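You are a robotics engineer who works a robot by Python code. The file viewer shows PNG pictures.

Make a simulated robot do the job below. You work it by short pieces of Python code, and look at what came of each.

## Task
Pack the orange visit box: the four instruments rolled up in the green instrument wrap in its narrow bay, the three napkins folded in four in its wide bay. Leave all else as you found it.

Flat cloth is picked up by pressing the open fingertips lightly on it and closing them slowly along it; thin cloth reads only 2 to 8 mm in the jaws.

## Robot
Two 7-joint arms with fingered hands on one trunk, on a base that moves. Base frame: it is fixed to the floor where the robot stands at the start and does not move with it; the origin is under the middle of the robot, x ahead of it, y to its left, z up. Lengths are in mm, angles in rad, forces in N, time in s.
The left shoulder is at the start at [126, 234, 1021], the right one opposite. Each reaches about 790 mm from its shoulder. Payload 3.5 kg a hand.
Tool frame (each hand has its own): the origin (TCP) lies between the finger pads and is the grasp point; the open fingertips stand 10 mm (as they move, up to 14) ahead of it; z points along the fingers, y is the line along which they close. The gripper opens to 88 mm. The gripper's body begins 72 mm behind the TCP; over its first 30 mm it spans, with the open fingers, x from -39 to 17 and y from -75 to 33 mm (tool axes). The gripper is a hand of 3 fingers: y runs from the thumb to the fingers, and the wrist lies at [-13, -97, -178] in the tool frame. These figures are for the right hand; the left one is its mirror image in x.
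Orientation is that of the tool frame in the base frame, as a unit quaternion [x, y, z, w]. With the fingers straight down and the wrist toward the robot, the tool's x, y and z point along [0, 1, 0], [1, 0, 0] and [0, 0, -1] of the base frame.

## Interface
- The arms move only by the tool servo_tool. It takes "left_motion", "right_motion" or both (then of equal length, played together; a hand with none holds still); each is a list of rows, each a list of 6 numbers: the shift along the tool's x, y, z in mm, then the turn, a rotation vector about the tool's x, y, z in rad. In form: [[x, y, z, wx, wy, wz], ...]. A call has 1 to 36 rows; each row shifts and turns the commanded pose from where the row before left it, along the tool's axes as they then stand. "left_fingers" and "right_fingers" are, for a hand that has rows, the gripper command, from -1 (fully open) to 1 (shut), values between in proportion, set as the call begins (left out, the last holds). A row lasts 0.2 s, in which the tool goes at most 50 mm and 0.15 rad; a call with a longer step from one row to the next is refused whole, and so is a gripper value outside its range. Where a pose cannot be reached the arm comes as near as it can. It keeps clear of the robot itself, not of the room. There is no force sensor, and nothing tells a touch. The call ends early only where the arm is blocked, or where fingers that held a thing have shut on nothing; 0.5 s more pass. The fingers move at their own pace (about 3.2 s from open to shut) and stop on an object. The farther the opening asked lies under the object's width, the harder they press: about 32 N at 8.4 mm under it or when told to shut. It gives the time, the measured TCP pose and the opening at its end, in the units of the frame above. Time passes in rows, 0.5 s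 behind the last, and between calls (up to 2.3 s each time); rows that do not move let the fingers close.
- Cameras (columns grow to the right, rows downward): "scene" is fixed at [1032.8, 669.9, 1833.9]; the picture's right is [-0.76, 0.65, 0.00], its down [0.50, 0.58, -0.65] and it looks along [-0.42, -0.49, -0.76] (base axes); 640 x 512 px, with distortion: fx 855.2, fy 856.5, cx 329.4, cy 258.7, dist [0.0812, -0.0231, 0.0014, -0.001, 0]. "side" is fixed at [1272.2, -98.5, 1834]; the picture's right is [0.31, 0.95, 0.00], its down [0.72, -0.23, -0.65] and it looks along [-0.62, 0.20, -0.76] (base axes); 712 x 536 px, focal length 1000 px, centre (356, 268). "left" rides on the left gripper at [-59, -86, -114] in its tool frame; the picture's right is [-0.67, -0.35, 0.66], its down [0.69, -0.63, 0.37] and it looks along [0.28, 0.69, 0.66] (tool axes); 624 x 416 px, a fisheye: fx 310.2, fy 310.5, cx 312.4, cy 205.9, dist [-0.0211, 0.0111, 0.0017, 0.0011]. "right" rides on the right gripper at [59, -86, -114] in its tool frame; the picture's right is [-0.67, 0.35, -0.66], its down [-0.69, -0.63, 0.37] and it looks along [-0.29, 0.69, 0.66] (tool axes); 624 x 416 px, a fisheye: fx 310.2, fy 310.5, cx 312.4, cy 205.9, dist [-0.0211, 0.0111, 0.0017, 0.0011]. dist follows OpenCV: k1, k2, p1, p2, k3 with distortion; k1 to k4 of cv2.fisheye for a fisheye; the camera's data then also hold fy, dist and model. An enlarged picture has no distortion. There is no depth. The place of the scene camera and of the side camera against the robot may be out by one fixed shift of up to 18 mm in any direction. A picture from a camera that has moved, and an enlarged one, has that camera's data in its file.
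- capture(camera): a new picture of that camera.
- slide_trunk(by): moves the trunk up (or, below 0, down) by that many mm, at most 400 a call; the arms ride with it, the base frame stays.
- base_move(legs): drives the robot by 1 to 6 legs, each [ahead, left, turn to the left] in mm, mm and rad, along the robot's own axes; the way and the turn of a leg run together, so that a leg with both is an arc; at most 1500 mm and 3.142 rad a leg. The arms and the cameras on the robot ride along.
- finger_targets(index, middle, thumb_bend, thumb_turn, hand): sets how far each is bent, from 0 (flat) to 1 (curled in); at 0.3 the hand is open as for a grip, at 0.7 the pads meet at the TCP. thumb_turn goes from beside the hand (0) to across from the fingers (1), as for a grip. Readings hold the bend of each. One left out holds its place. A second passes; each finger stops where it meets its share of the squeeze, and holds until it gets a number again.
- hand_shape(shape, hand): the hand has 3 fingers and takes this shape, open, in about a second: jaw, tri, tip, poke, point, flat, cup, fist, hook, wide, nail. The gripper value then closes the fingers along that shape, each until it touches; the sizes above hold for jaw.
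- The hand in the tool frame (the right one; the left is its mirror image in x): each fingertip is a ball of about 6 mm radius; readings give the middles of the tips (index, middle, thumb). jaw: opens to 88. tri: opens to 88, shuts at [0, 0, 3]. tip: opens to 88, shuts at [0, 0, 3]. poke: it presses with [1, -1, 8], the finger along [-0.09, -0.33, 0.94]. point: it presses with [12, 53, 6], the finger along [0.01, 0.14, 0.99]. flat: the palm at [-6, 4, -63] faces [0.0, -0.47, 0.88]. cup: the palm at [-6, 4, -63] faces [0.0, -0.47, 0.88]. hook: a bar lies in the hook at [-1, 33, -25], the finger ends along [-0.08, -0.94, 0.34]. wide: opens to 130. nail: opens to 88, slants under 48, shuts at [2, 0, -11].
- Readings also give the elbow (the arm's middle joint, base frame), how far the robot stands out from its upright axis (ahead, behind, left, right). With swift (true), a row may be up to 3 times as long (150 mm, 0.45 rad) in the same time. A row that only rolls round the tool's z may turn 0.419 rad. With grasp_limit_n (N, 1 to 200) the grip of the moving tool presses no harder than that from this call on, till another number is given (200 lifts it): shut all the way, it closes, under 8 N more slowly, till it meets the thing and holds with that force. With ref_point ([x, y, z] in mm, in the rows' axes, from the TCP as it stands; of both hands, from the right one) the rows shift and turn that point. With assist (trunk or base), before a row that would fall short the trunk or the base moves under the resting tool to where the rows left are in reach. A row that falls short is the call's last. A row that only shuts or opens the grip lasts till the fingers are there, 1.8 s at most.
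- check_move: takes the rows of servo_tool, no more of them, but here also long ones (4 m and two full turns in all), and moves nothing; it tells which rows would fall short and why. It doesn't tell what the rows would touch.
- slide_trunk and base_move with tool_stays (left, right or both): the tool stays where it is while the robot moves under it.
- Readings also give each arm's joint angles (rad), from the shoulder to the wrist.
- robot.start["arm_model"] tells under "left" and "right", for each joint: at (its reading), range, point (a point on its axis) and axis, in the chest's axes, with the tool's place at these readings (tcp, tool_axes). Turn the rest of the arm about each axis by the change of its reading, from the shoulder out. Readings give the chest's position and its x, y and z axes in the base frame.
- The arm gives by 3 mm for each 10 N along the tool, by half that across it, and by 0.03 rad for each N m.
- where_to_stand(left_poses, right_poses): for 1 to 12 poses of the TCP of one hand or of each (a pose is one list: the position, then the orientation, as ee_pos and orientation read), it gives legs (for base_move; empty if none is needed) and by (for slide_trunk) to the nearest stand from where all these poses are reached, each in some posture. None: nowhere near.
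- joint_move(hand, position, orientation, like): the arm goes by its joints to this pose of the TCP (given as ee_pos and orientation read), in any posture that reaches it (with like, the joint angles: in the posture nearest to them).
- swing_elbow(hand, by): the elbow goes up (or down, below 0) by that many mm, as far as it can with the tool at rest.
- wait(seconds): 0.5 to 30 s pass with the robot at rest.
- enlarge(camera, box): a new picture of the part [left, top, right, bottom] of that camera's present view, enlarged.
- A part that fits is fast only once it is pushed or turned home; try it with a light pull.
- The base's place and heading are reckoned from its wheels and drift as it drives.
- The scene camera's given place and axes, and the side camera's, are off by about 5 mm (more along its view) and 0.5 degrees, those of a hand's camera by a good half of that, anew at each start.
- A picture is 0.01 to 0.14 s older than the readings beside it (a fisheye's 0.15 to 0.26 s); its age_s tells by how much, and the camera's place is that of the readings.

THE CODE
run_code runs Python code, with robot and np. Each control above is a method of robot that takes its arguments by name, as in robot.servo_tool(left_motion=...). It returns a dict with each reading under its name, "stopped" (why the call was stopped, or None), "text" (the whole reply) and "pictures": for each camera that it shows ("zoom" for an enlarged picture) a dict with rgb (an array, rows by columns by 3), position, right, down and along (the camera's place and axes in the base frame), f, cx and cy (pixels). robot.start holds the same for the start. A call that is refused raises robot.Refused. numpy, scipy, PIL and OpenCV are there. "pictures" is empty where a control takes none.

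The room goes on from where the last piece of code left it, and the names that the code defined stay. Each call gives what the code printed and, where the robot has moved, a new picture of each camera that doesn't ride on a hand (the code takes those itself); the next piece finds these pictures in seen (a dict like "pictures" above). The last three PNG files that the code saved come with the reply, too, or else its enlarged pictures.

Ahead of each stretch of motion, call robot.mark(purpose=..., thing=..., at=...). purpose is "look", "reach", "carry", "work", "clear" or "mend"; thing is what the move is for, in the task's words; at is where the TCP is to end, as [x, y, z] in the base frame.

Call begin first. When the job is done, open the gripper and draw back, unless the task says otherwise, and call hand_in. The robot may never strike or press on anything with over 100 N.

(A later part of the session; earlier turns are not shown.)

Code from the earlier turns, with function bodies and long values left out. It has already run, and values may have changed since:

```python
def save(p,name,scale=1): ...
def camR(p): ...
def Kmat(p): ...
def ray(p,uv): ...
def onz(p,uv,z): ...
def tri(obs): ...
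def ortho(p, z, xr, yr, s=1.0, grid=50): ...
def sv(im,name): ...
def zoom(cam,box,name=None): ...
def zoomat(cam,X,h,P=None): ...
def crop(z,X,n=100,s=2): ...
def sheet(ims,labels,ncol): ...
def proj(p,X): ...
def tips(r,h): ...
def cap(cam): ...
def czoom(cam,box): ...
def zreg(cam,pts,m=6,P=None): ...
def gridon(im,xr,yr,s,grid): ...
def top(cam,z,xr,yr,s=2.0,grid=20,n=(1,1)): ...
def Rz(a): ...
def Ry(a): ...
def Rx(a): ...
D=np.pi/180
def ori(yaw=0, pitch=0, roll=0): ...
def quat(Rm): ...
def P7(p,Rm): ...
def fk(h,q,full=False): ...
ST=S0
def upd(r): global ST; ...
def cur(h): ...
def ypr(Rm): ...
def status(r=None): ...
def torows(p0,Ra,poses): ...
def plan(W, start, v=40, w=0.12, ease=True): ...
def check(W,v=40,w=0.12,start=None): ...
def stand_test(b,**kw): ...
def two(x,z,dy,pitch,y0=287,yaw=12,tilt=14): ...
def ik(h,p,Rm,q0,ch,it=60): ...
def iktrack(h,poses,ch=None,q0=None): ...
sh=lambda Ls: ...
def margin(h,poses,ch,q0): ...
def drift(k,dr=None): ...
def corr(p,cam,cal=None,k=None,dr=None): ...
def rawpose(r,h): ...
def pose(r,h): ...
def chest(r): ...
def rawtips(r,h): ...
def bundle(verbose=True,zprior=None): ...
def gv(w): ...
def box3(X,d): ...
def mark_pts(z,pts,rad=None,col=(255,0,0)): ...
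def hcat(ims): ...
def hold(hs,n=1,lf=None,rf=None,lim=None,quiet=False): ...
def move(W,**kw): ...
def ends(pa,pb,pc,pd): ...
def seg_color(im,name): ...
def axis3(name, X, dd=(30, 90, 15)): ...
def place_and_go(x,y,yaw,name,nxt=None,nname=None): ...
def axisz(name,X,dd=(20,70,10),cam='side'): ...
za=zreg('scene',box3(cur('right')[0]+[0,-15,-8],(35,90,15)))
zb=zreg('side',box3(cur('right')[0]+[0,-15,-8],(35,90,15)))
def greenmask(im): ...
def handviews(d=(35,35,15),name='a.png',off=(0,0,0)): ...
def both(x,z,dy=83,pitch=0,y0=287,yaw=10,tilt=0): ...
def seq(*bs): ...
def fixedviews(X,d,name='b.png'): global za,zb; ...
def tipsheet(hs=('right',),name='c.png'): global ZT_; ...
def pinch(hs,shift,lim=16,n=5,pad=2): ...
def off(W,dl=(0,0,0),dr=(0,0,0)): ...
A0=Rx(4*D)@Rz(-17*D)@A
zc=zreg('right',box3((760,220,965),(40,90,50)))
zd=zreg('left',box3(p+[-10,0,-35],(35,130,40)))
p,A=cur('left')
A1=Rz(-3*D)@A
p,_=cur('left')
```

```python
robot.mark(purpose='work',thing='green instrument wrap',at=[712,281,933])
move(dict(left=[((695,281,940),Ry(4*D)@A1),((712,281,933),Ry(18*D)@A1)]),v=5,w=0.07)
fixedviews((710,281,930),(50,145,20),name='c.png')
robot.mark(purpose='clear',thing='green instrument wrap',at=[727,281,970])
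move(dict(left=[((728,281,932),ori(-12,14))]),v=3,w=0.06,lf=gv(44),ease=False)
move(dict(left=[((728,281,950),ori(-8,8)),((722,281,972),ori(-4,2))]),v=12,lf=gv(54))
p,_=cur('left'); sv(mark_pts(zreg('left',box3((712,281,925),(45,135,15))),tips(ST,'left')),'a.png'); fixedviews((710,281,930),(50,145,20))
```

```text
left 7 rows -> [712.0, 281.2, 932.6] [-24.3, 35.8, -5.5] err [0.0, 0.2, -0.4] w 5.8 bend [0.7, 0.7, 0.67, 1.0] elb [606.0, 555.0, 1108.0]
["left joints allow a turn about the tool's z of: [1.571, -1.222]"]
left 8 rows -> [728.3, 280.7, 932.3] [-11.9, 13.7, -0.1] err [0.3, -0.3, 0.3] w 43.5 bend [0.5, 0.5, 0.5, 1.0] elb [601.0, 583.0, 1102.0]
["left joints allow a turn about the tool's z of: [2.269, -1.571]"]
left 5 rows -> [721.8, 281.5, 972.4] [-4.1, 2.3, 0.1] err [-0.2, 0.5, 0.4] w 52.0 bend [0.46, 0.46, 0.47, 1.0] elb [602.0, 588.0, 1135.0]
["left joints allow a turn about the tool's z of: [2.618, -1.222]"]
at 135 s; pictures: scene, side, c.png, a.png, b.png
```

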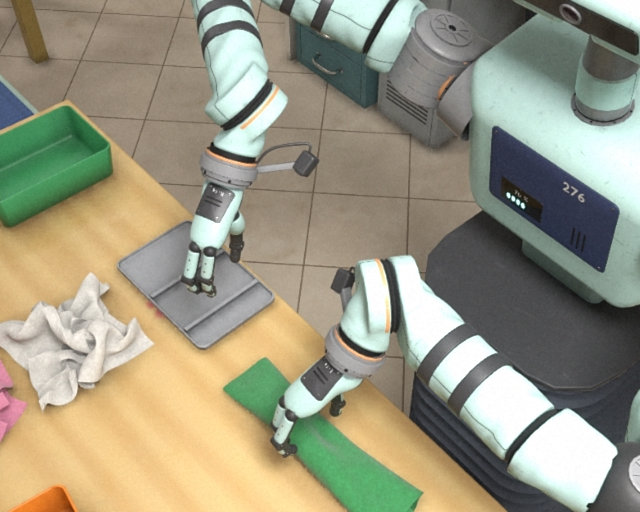

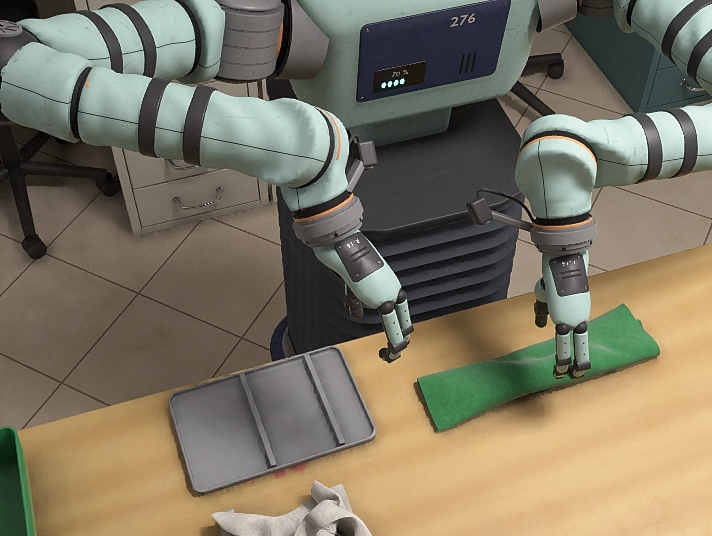

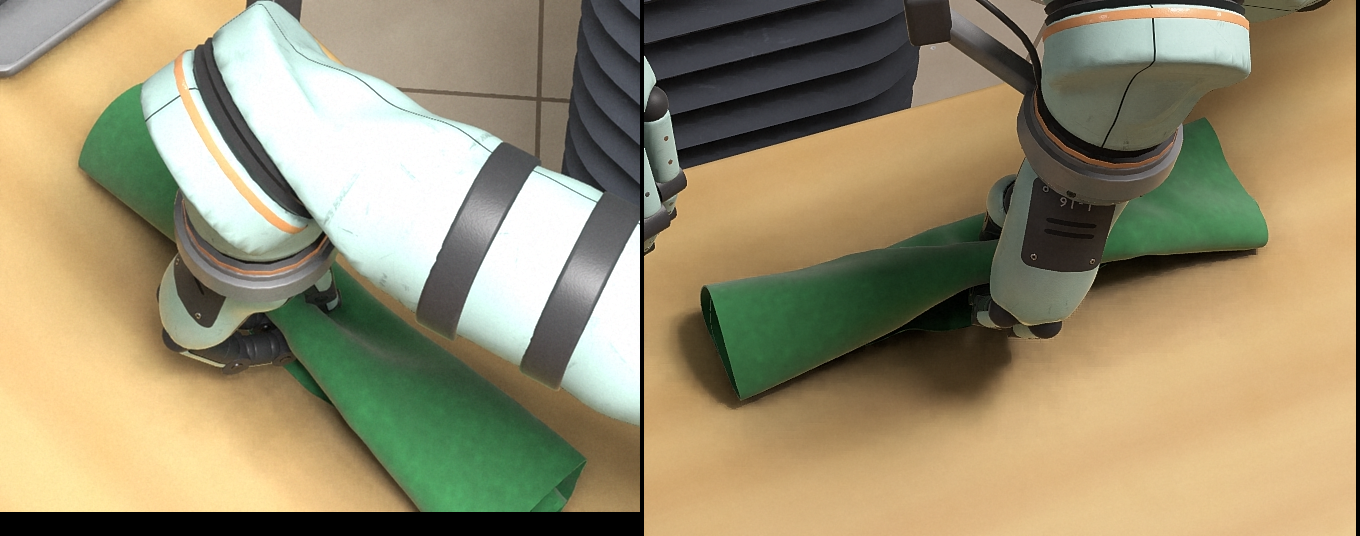

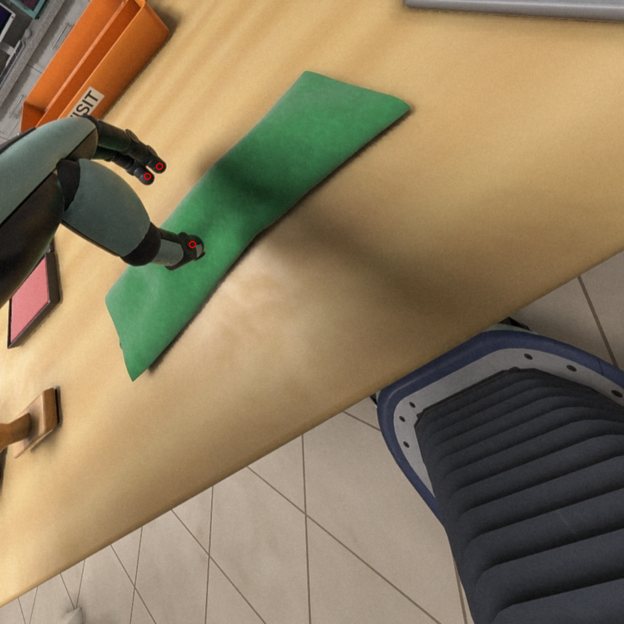

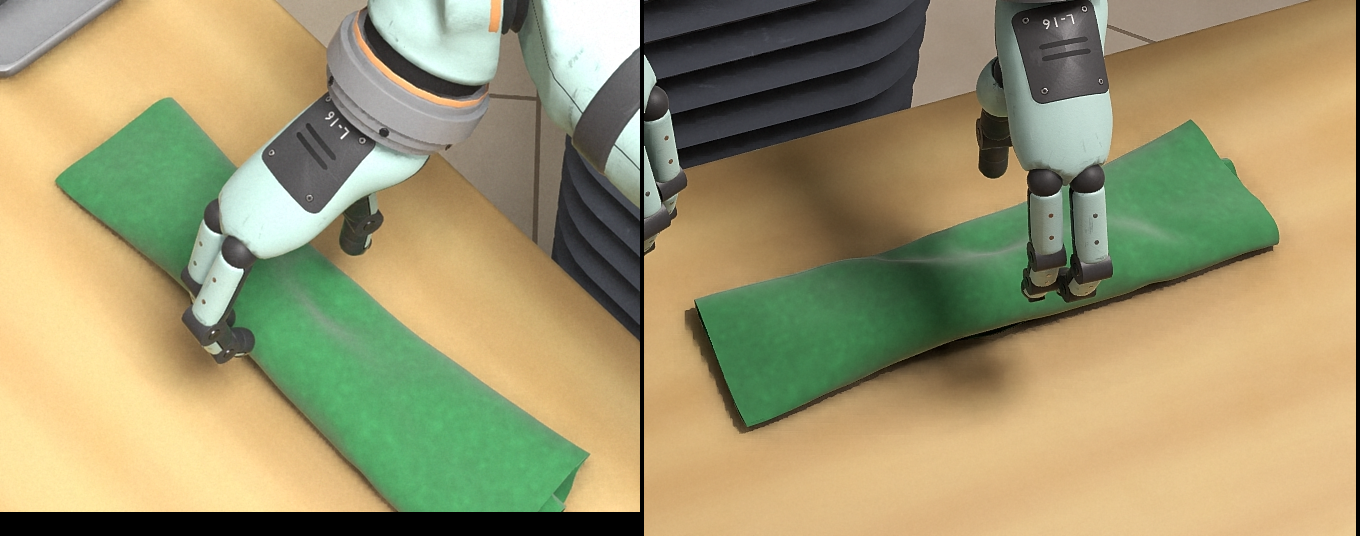

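```python
sv(hcat([zreg('scene',box3((700,412,918),(32,18,10)))['rgb'],zreg('side',box3((730,145,918),(35,18,10)))['rgb']]),'a.png')
sv(hcat([zreg('right',box3((730,145,918),(38,15,10)))['rgb'],zreg('side',box3((700,412,918),(35,18,10)))['rgb']]),'b.png')
sv(np.vstack([hcat([top('side',920,(660,790),(120,450),2,20),top('scene',920,(660,790),(120,450),2,20)]),hcat([top('left',920,(660,790),(120,450),2,20,(1,2)),top('right',920,(660,790),(120,450),2,20,(1,2))])]),'c.png')
```

```text
at 135 s; pictures: a.png, b.png, c.png
```

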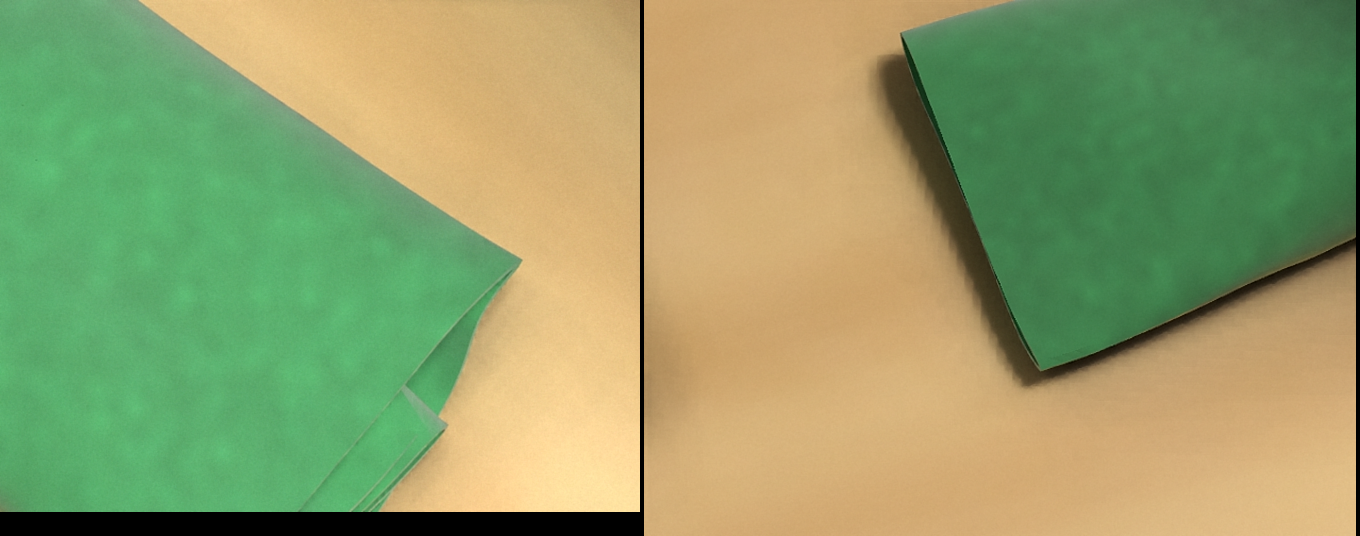

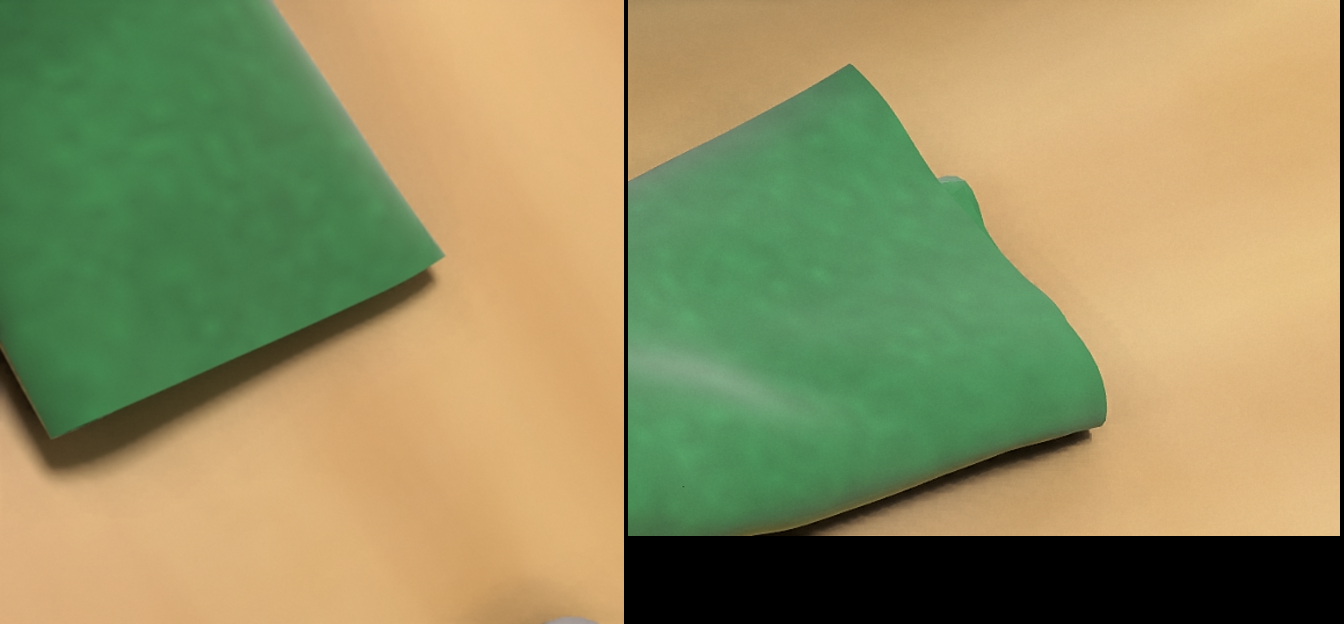

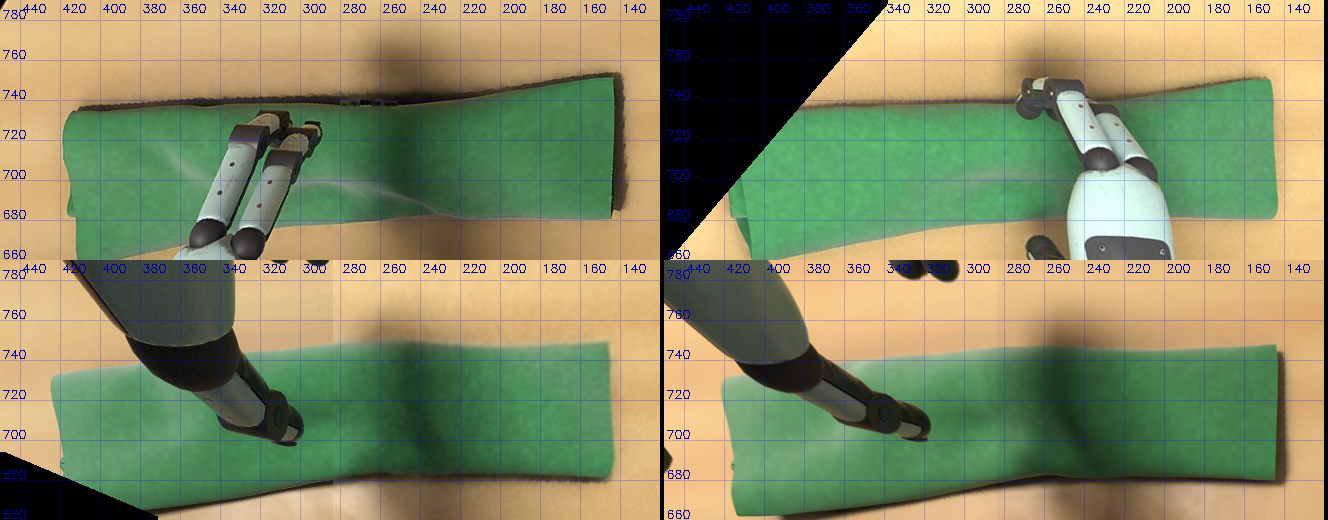

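```python
OF=ori(3,-26)
print(check(dict(left=[((655,283,930),OF),((645,283,885),OF),((750,288,885),OF),((860,294,885),OF)])))
iktrack('left',[((690,283,950),ori(0,-12)),((655,283,930),OF),((645,283,885),OF),((750,288,885),OF),((860,294,885),OF)])
robot.mark(purpose='reach',thing='green instrument wrap',at=[648,283,890])
r=upd(robot.hand_shape(shape='flat',hand='left')); print(r['left_fingertips'],r['left_bend'])
p,_=cur('left'); T=tips(ST,'left')
sv(hcat([mark_pts(zreg(c_,box3(p+[20,0,45],(80,50,45))),T,6) for c_ in('scene','side')]),'a.png')
sv(mark_pts(zreg('right',box3(p+[20,0,45],(80,50,45))),T,6),'b.png')
```

```text
every row is in reach
left fingertips at the last pose, as now bent (base frame): [[886.0, 291.0, 896.0], [887.0, 305.0, 897.0], [828.0, 293.0, 868.0]]
left [690, 283, 950] [0.0, -12.0, 0.0] [1.64, 0.64, -1.41, 2.14, 1.39, -2.08, 2.56] err 0.0 elb [608.0, 576.0, 1143.0]
left [655, 283, 930] [3.0, -26.0, 0.0] [1.53, 0.49, -1.52, 2.26, 1.45, -2.69, 3.0] err 3.8 elb [608.0, 546.0, 1092.0]
left [645, 283, 885] [3.0, -26.0, 0.0] [0.59, 0.18, -1.0, 2.19, 0.22, -2.25, 1.8] err 0.0 elb [438.0, 533.0, 859.0]
left [750, 288, 885] [3.0, -26.0, 0.0] [0.74, 0.21, -0.81, 1.92, 0.23, -1.91, 1.63] err 0.0 elb [484.0, 535.0, 888.0]
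left [860, 294, 885] [3.0, -26.0, 0.0] [0.98, 0.26, -0.77, 1.52, 0.28, -1.57, 1.56] err 0.0 elb [540.0, 532.0, 941.0]
[[-10.0, 79.0, -18.3], [8.8, 88.2, -15.0], [-38.0, 45.0, -38.5]] [0.03, 0.01, 0.33, 0.15]
at 136 s; pictures: scene, side, a.png, b.png
```

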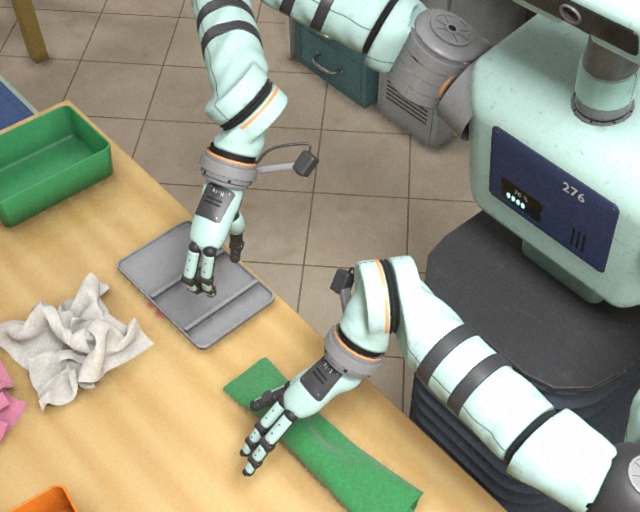

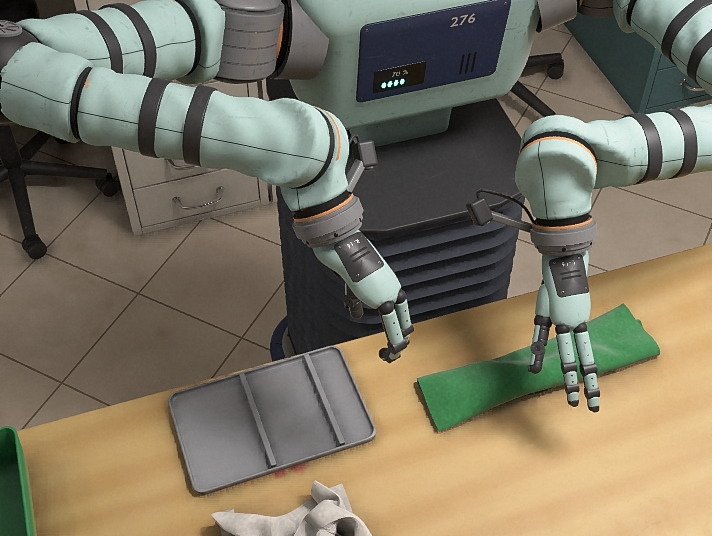

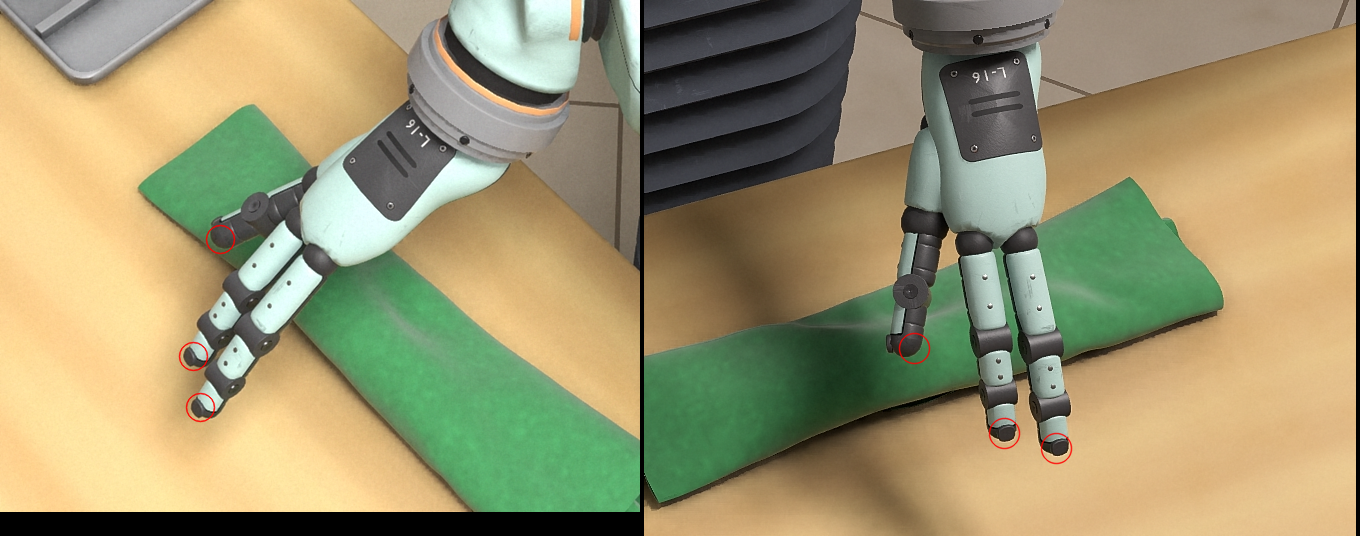

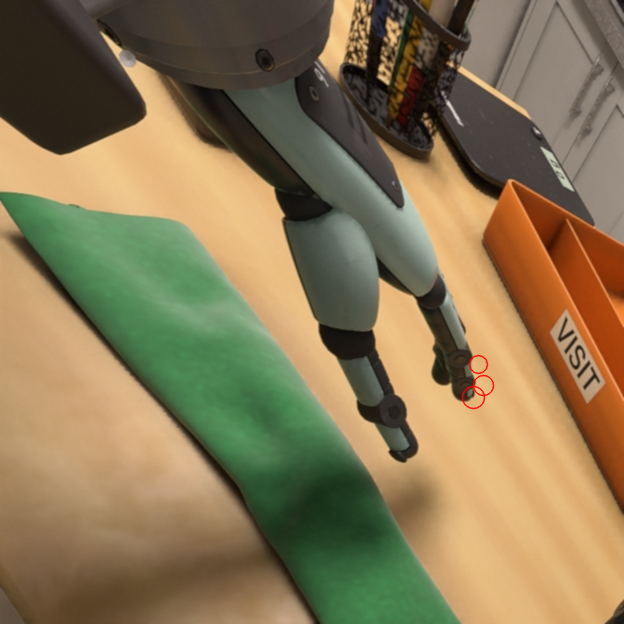

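```python
OF=ori(3,-25)
move(dict(left=[((672,280,935),ori(0,-14)),((649,279,903),OF)]),v=[22,14],w=0.1)
print(ST['left_joint angles'],ST['left_fingertips'],tips(ST,'left').round(1).tolist())
move(dict(left=[((649,279,890),OF)]),v=4)
print(ST['left_fingertips'],tips(ST,'left').round(1).tolist())
fixedviews((700,281,935),(60,145,20)); sv(mark_pts(zreg('right',box3((700,270,930),(70,80,20))),tips(ST,'left'),6),'a.png')
```

```text
left 7 rows -> [649.1, 278.4, 902.6] [3.0, -25.3, -0.0] err [0.1, -0.6, -0.4] w 0.0 bend [0.0, 0.01, 0.32, 0.0] elb [579.0, 553.0, 1009.0]
["left joints allow a turn about the tool's z of: [2.793, 0.0]"]
[1.257, 0.422, -1.393, 2.225, 1.33, -2.854, 3.014] [[-10.8, 81.2, -19.5], [9.0, 88.7, -15.9], [-34.3, 48.5, -39.6]] [[714.6, 271.1, 955.0], [721.9, 291.3, 954.9], [677.8, 245.6, 959.1]]
left 5 rows -> [648.7, 279.1, 890.2] [3.0, -25.3, -0.0] err [-0.3, 0.1, 0.2] w 0.0 bend [0.0, 0.01, 0.24, 0.0] elb [566.0, 557.0, 984.0]
["left joints allow a turn about the tool's z of: [2.793, 0.0]"]
[[-10.8, 81.2, -19.5], [9.0, 88.7, -15.9], [-36.4, 45.5, -40.5]] [[714.2, 271.8, 942.6], [721.5, 292.0, 942.5], [674.4, 244.0, 946.3]]
at 139 s; pictures: scene, side, b.png, a.png
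```

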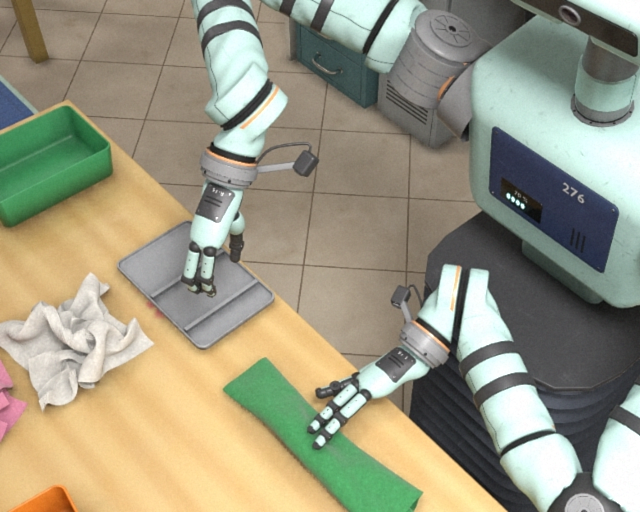

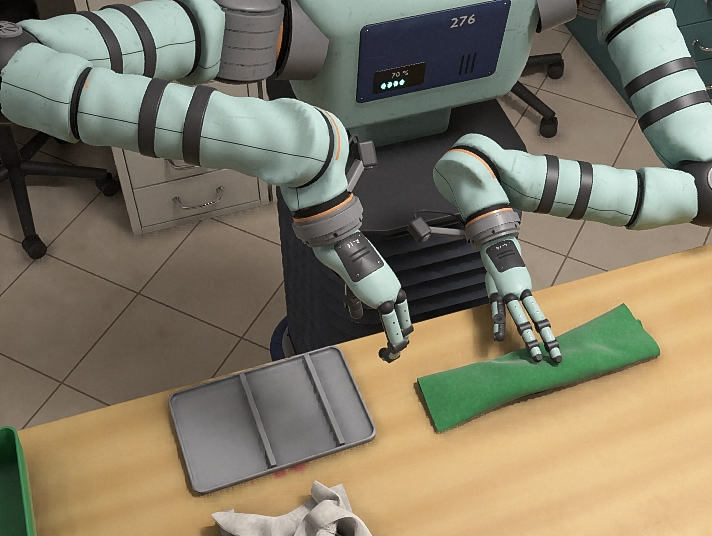

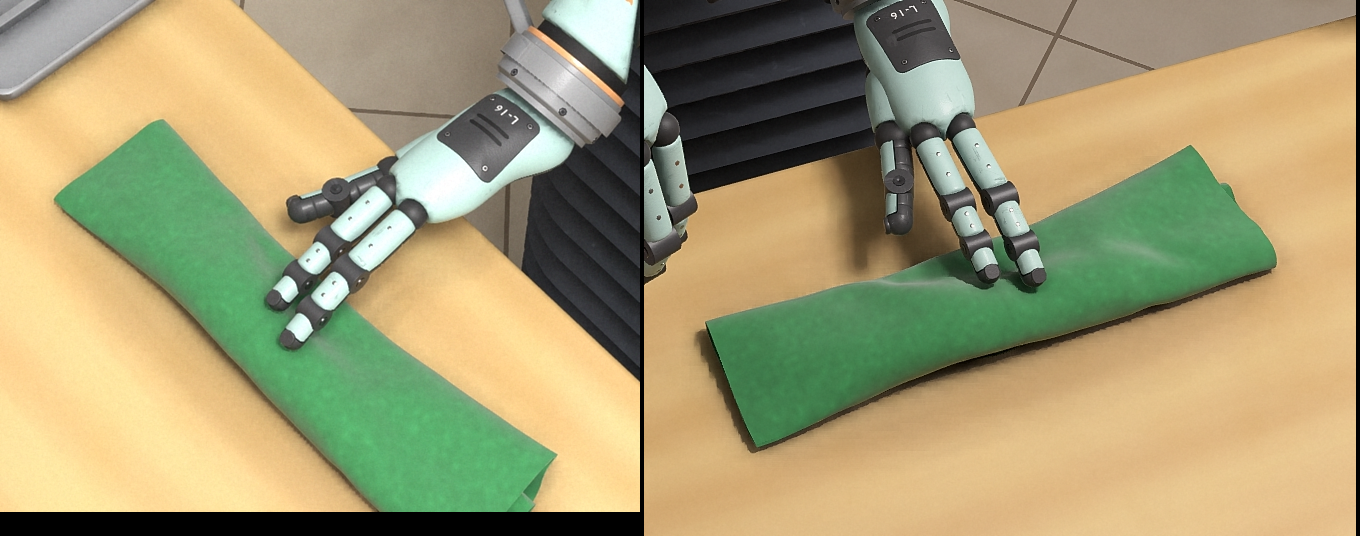

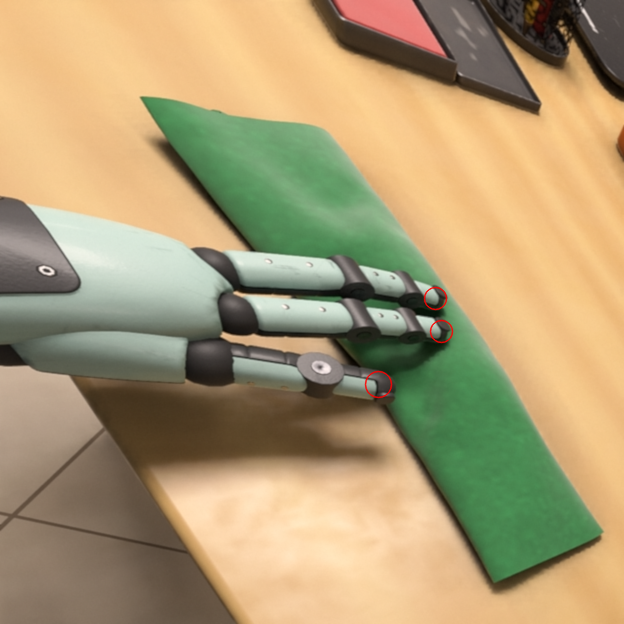

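```python
iktrack('left',[((649+d,279+d*0.05,885-d*0.08),OF) for d in(0,35,70,105,140)])
robot.mark(purpose='work',thing='green instrument wrap',at=[694,281,881])
move(dict(left=[((650,279,884.5),OF)]),v=3)
print(ST['left_fingertips'])
move(dict(left=[((694,281,881),OF)]),v=7,usecmd=True)
print(ST['left_fingertips'],tips(ST,'left').round(1).tolist())
fixedviews((715,281,930),(60,145,20)); sv(mark_pts(zreg('right',box3((720,270,930),(70,100,20))),tips(ST,'left'),6),'a.png')
sv(hcat([top('side',920,(660,810),(120,450),2,20),top('scene',920,(660,810),(120,450),2,20)]),'c.png')
```

```text
left [649.0, 279.0, 885.0] [3.0, -25.0, -0.0] [0.59, 0.15, -0.97, 2.18, 0.22, -2.24, 1.77] err 0.0 elb [436.0, 524.0, 857.0]
left [684.0, 281.0, 882.0] [3.0, -25.0, -0.0] [0.55, 0.09, -0.84, 2.09, 0.1, -2.02, 1.55] err 0.0 elb [426.0, 511.0, 852.0]
left [719.0, 282.0, 879.0] [3.0, -25.0, -0.0] [0.6, 0.09, -0.76, 1.99, 0.1, -1.91, 1.49] err 0.0 elb [441.0, 510.0, 859.0]
left [754.0, 284.0, 877.0] [3.0, -25.0, -0.0] [0.68, 0.12, -0.72, 1.88, 0.13, -1.83, 1.48] err 0.0 elb [463.0, 513.0, 872.0]
left [789.0, 286.0, 874.0] [3.0, -25.0, -0.0] [0.76, 0.15, -0.71, 1.77, 0.16, -1.74, 1.49] err 0.0 elb [486.0, 518.0, 888.0]
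left 2 rows -> [650.1, 278.6, 885.0] [3.1, -24.7, -0.0] err [0.1, -0.4, 0.5] w 0.0 bend [0.0, 0.0, 0.32, 0.0] elb [559.0, 559.0, 974.0]
["left joints allow a turn about the tool's z of: [2.793, -0.698]"]
[[-9.8, 81.3, -21.0], [9.1, 89.4, -18.3], [-35.1, 47.0, -39.4]]
left 8 rows -> [694.0, 281.3, 880.7] [3.1, -24.6, 0.1] err [0.0, 0.3, -0.3] w 80.6 bend [0.0, 0.02, 0.32, 0.0] elb [570.0, 571.0, 997.0]
["left joints allow a turn about the tool's z of: [2.793, -0.873]"]
[[-9.8, 81.3, -21.0], [8.4, 84.7, -10.9], [-33.7, 48.1, -40.9]] [[759.6, 275.0, 933.6], [765.9, 293.6, 925.9], [722.5, 249.1, 937.9]]
at 143 s; pictures: scene, side, b.png, a.png, c.png
```

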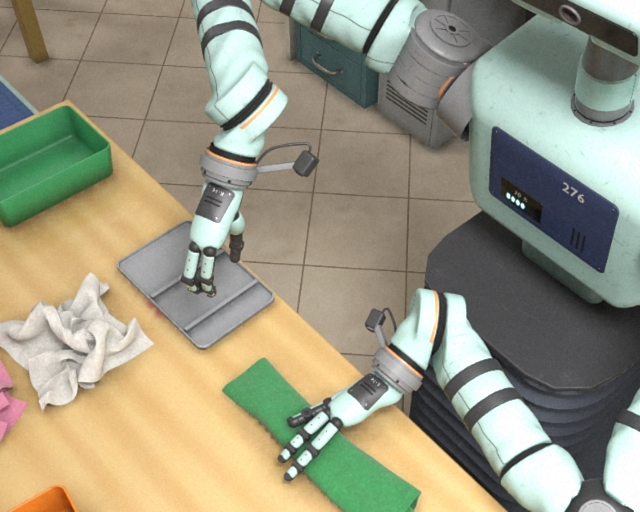

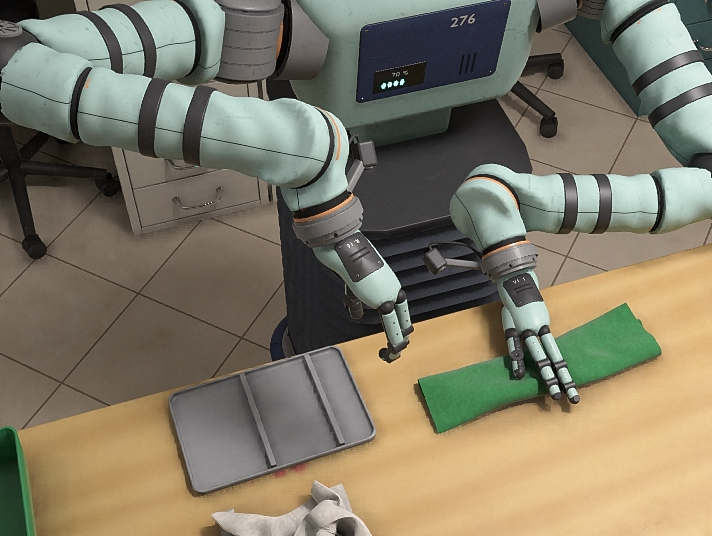

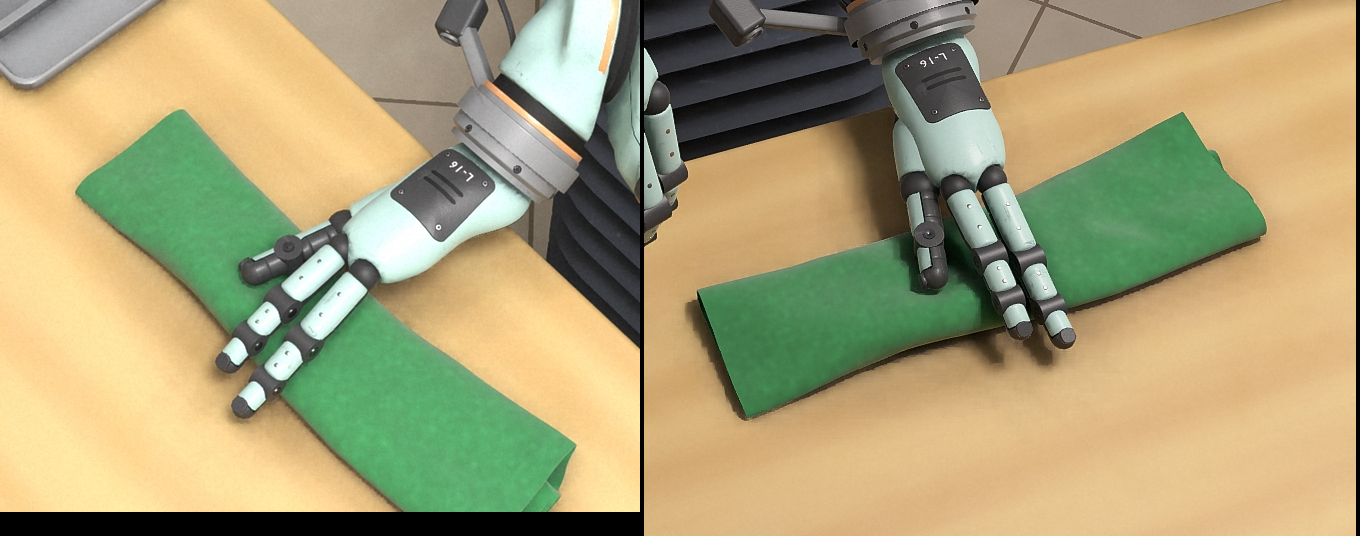

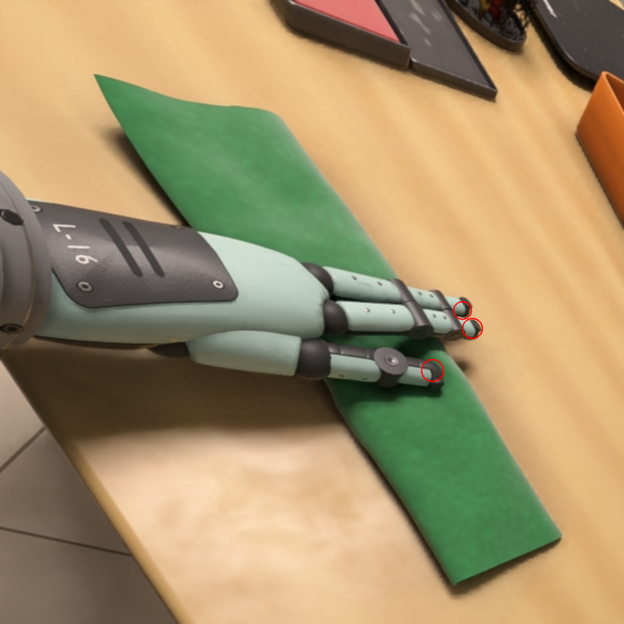

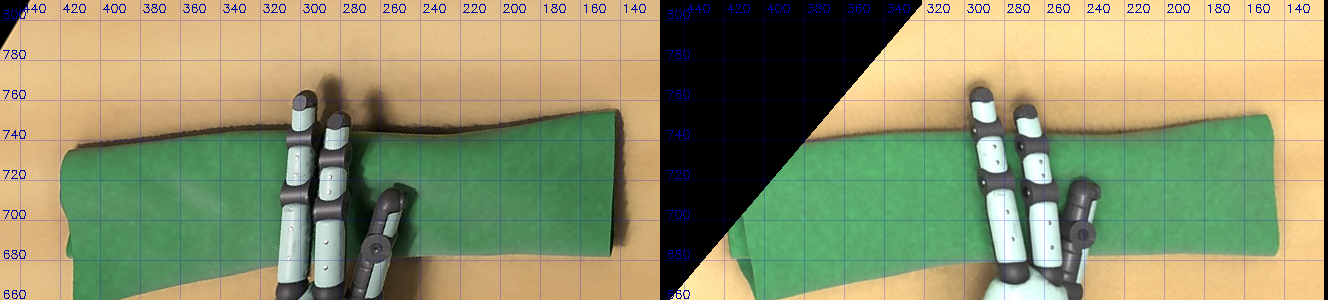

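```python
OF2=ori(3,-28)
move(dict(left=[((695,281,874),OF2)]),v=2.5,w=0.04)
print(ST['left_fingertips'],tips(ST,'left').round(1).tolist())
sv(mark_pts(zreg('right',box3((720,270,930),(70,100,20))),tips(ST,'left'),6),'a.png')
```

```text
left 4 rows -> [694.6, 280.9, 873.9] [3.0, -27.8, 0.0] err [-0.4, -0.1, -0.1] w 80.6 bend [0.0, 0.01, 0.32, 0.0] elb [571.0, 569.0, 997.0]
["left joints allow a turn about the tool's z of: [2.793, -0.873]"]
[[-9.8, 81.3, -21.0], [9.5, 88.0, -12.3], [-33.7, 48.1, -40.9]] [[757.2, 274.4, 930.3], [766.1, 294.2, 925.8], [719.9, 248.5, 932.5]]
at 144 s; pictures: scene, side, a.png
```

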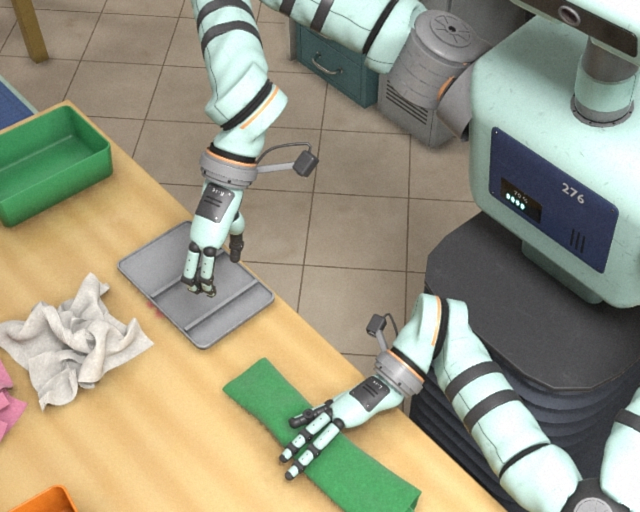

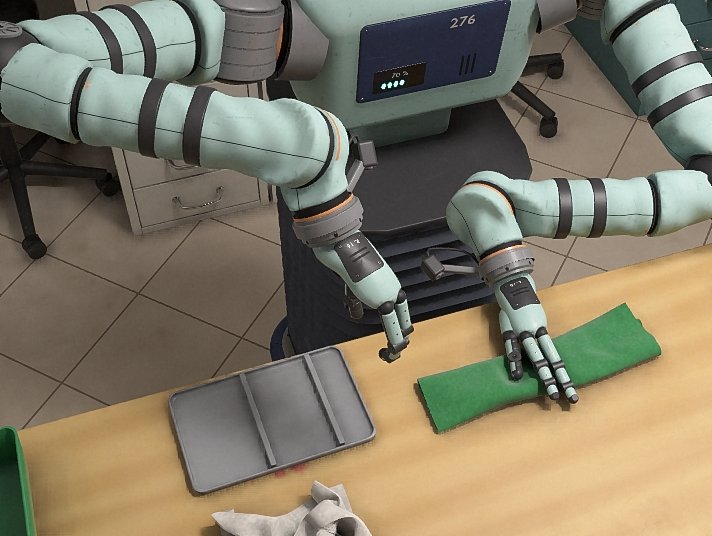

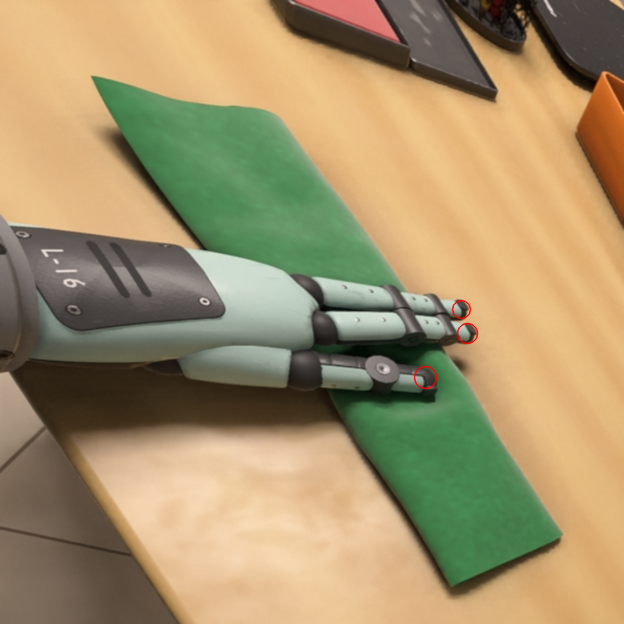

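```python
OF2=ori(3,-29.5)
move(dict(left=[((696,281,867),OF2)]),v=2.5,w=0.04)
print(ST['left_fingertips'],tips(ST,'left').round(1).tolist())
move(dict(left=[((742,283,865),OF2)]),v=7,usecmd=True)
print(ST['left_fingertips'],tips(ST,'left').round(1).tolist())
fixedviews((730,281,925),(60,145,20)); sv(mark_pts(zreg('right',box3((735,270,925),(70,100,20))),tips(ST,'left'),6),'a.png')
sv(hcat([top('side',920,(660,810),(120,450),2,20),top('scene',920,(660,810),(120,450),2,20)]),'c.png')
```

```text
left 4 rows -> [695.2, 280.5, 870.7] [3.1, -30.2, -0.5] err [-0.8, -0.5, 3.7] w 80.6 bend [0.0, 0.0, 0.32, 0.0] elb [570.0, 569.0, 995.0]
["left joints allow a turn about the tool's z of: [2.967, -1.047]"]
[[-9.8, 81.3, -21.0], [8.8, 86.5, -14.4], [-34.1, 48.4, -40.4]] [[755.3, 274.2, 929.8], [762.2, 293.1, 926.5], [718.4, 248.0, 930.2]]
left 8 rows -> [741.0, 282.5, 872.4] [3.4, -29.7, -1.0] err [-1.0, -0.5, 7.4] w 80.6 bend [0.0, 0.01, 0.7, 0.01] elb [585.0, 572.0, 1029.0]
["left joints allow a turn about the tool's z of: [3.142, -1.047]"]
[[-9.8, 81.3, -21.0], [9.2, 86.8, -12.3], [-33.5, 48.1, -38.9]] [[801.6, 276.6, 931.1], [809.7, 295.9, 926.0], [765.1, 251.0, 930.5]]
at 149 s; pictures: scene, side, b.png, a.png, c.png
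```

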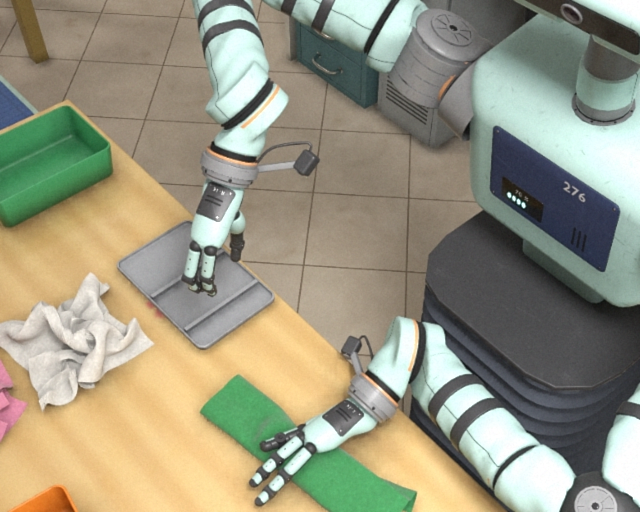

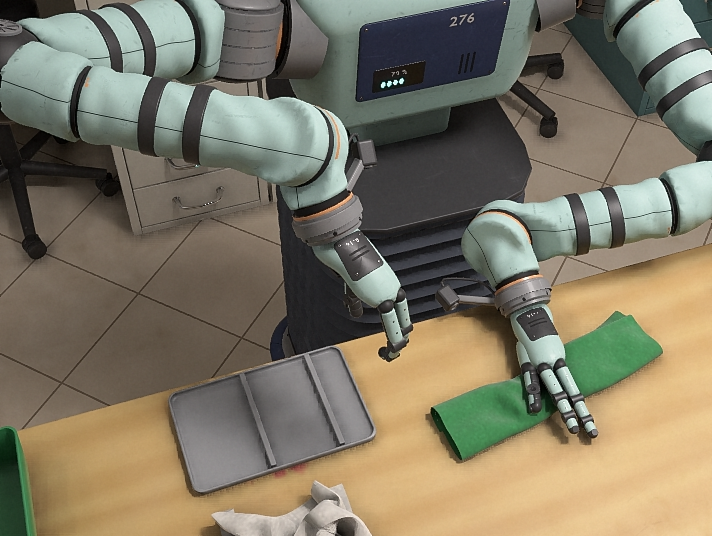

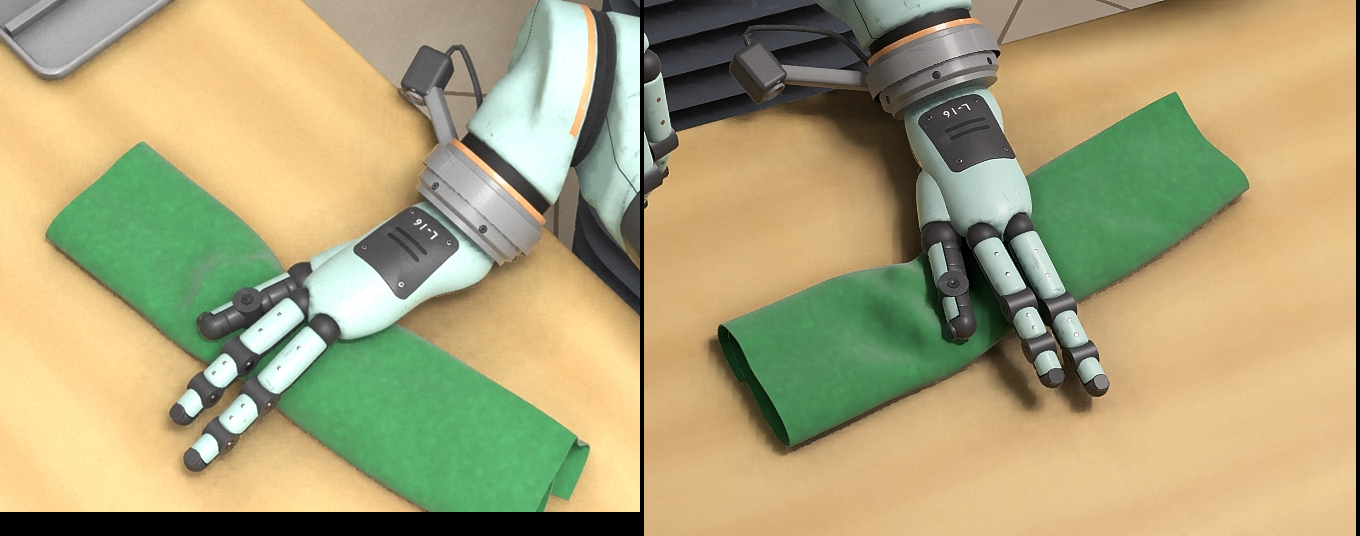

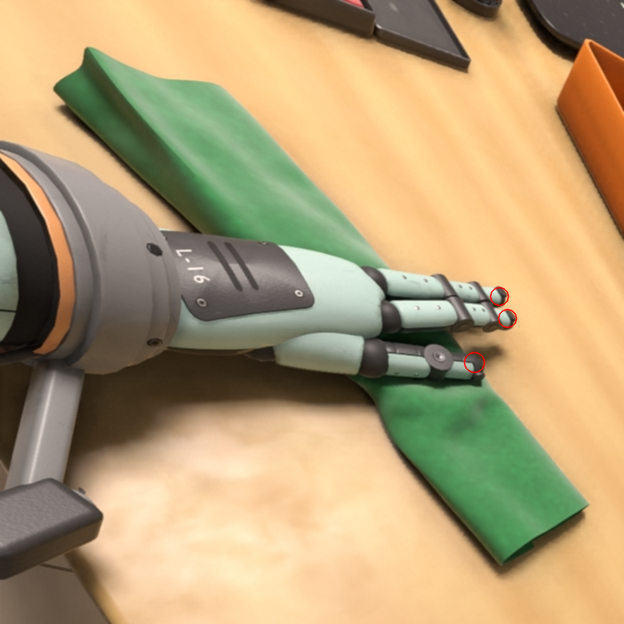

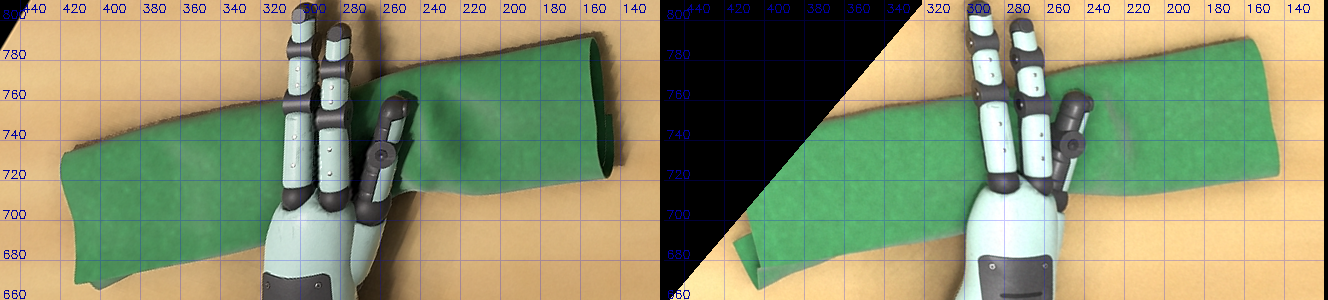

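```python
robot.mark(purpose='clear',thing='green instrument wrap',at=[733,283,968])
move(dict(left=[((740,283,895),ori(3,-27)),((735,283,940),ori(6,-10)),((733,283,968),ori(9,6))]),v=[14,22,18],usecmd=True)
r=upd(robot.hand_shape(shape='jaw',hand='left')); print(r['left_fingertips'],r['left_width'])
fixedviews((730,281,925),(60,145,20))
sv(np.vstack([hcat([top('side',920,(660,810),(120,450),2,20),top('scene',920,(660,810),(120,450),2,20)]),hcat([top('left',920,(660,810),(120,450),2,20,(1,2)),top('right',920,(660,810),(120,450),2,20,(1,2))])]),'c.png')
sv(hcat([zreg('scene',box3((695,412,918),(36,18,10)))['rgb'],zreg('side',box3((755,150,918),(38,18,10)))['rgb']]),'a.png')
```

```text
left 9 rows -> [733.1, 282.4, 968.9] [9.1, 6.0, -0.2] err [0.1, -0.6, 0.9] w 80.6 bend [0.0, 0.01, 0.32, 0.0] elb [605.0, 565.0, 1108.0]
["left joints allow a turn about the tool's z of: [2.618, -1.047]"]
[[-5.0, 49.9, 1.6], [9.0, 52.8, 3.4], [-10.2, -44.1, 3.5]] 81.9
at 153 s; pictures: scene, side, b.png, c.png, a.png
```

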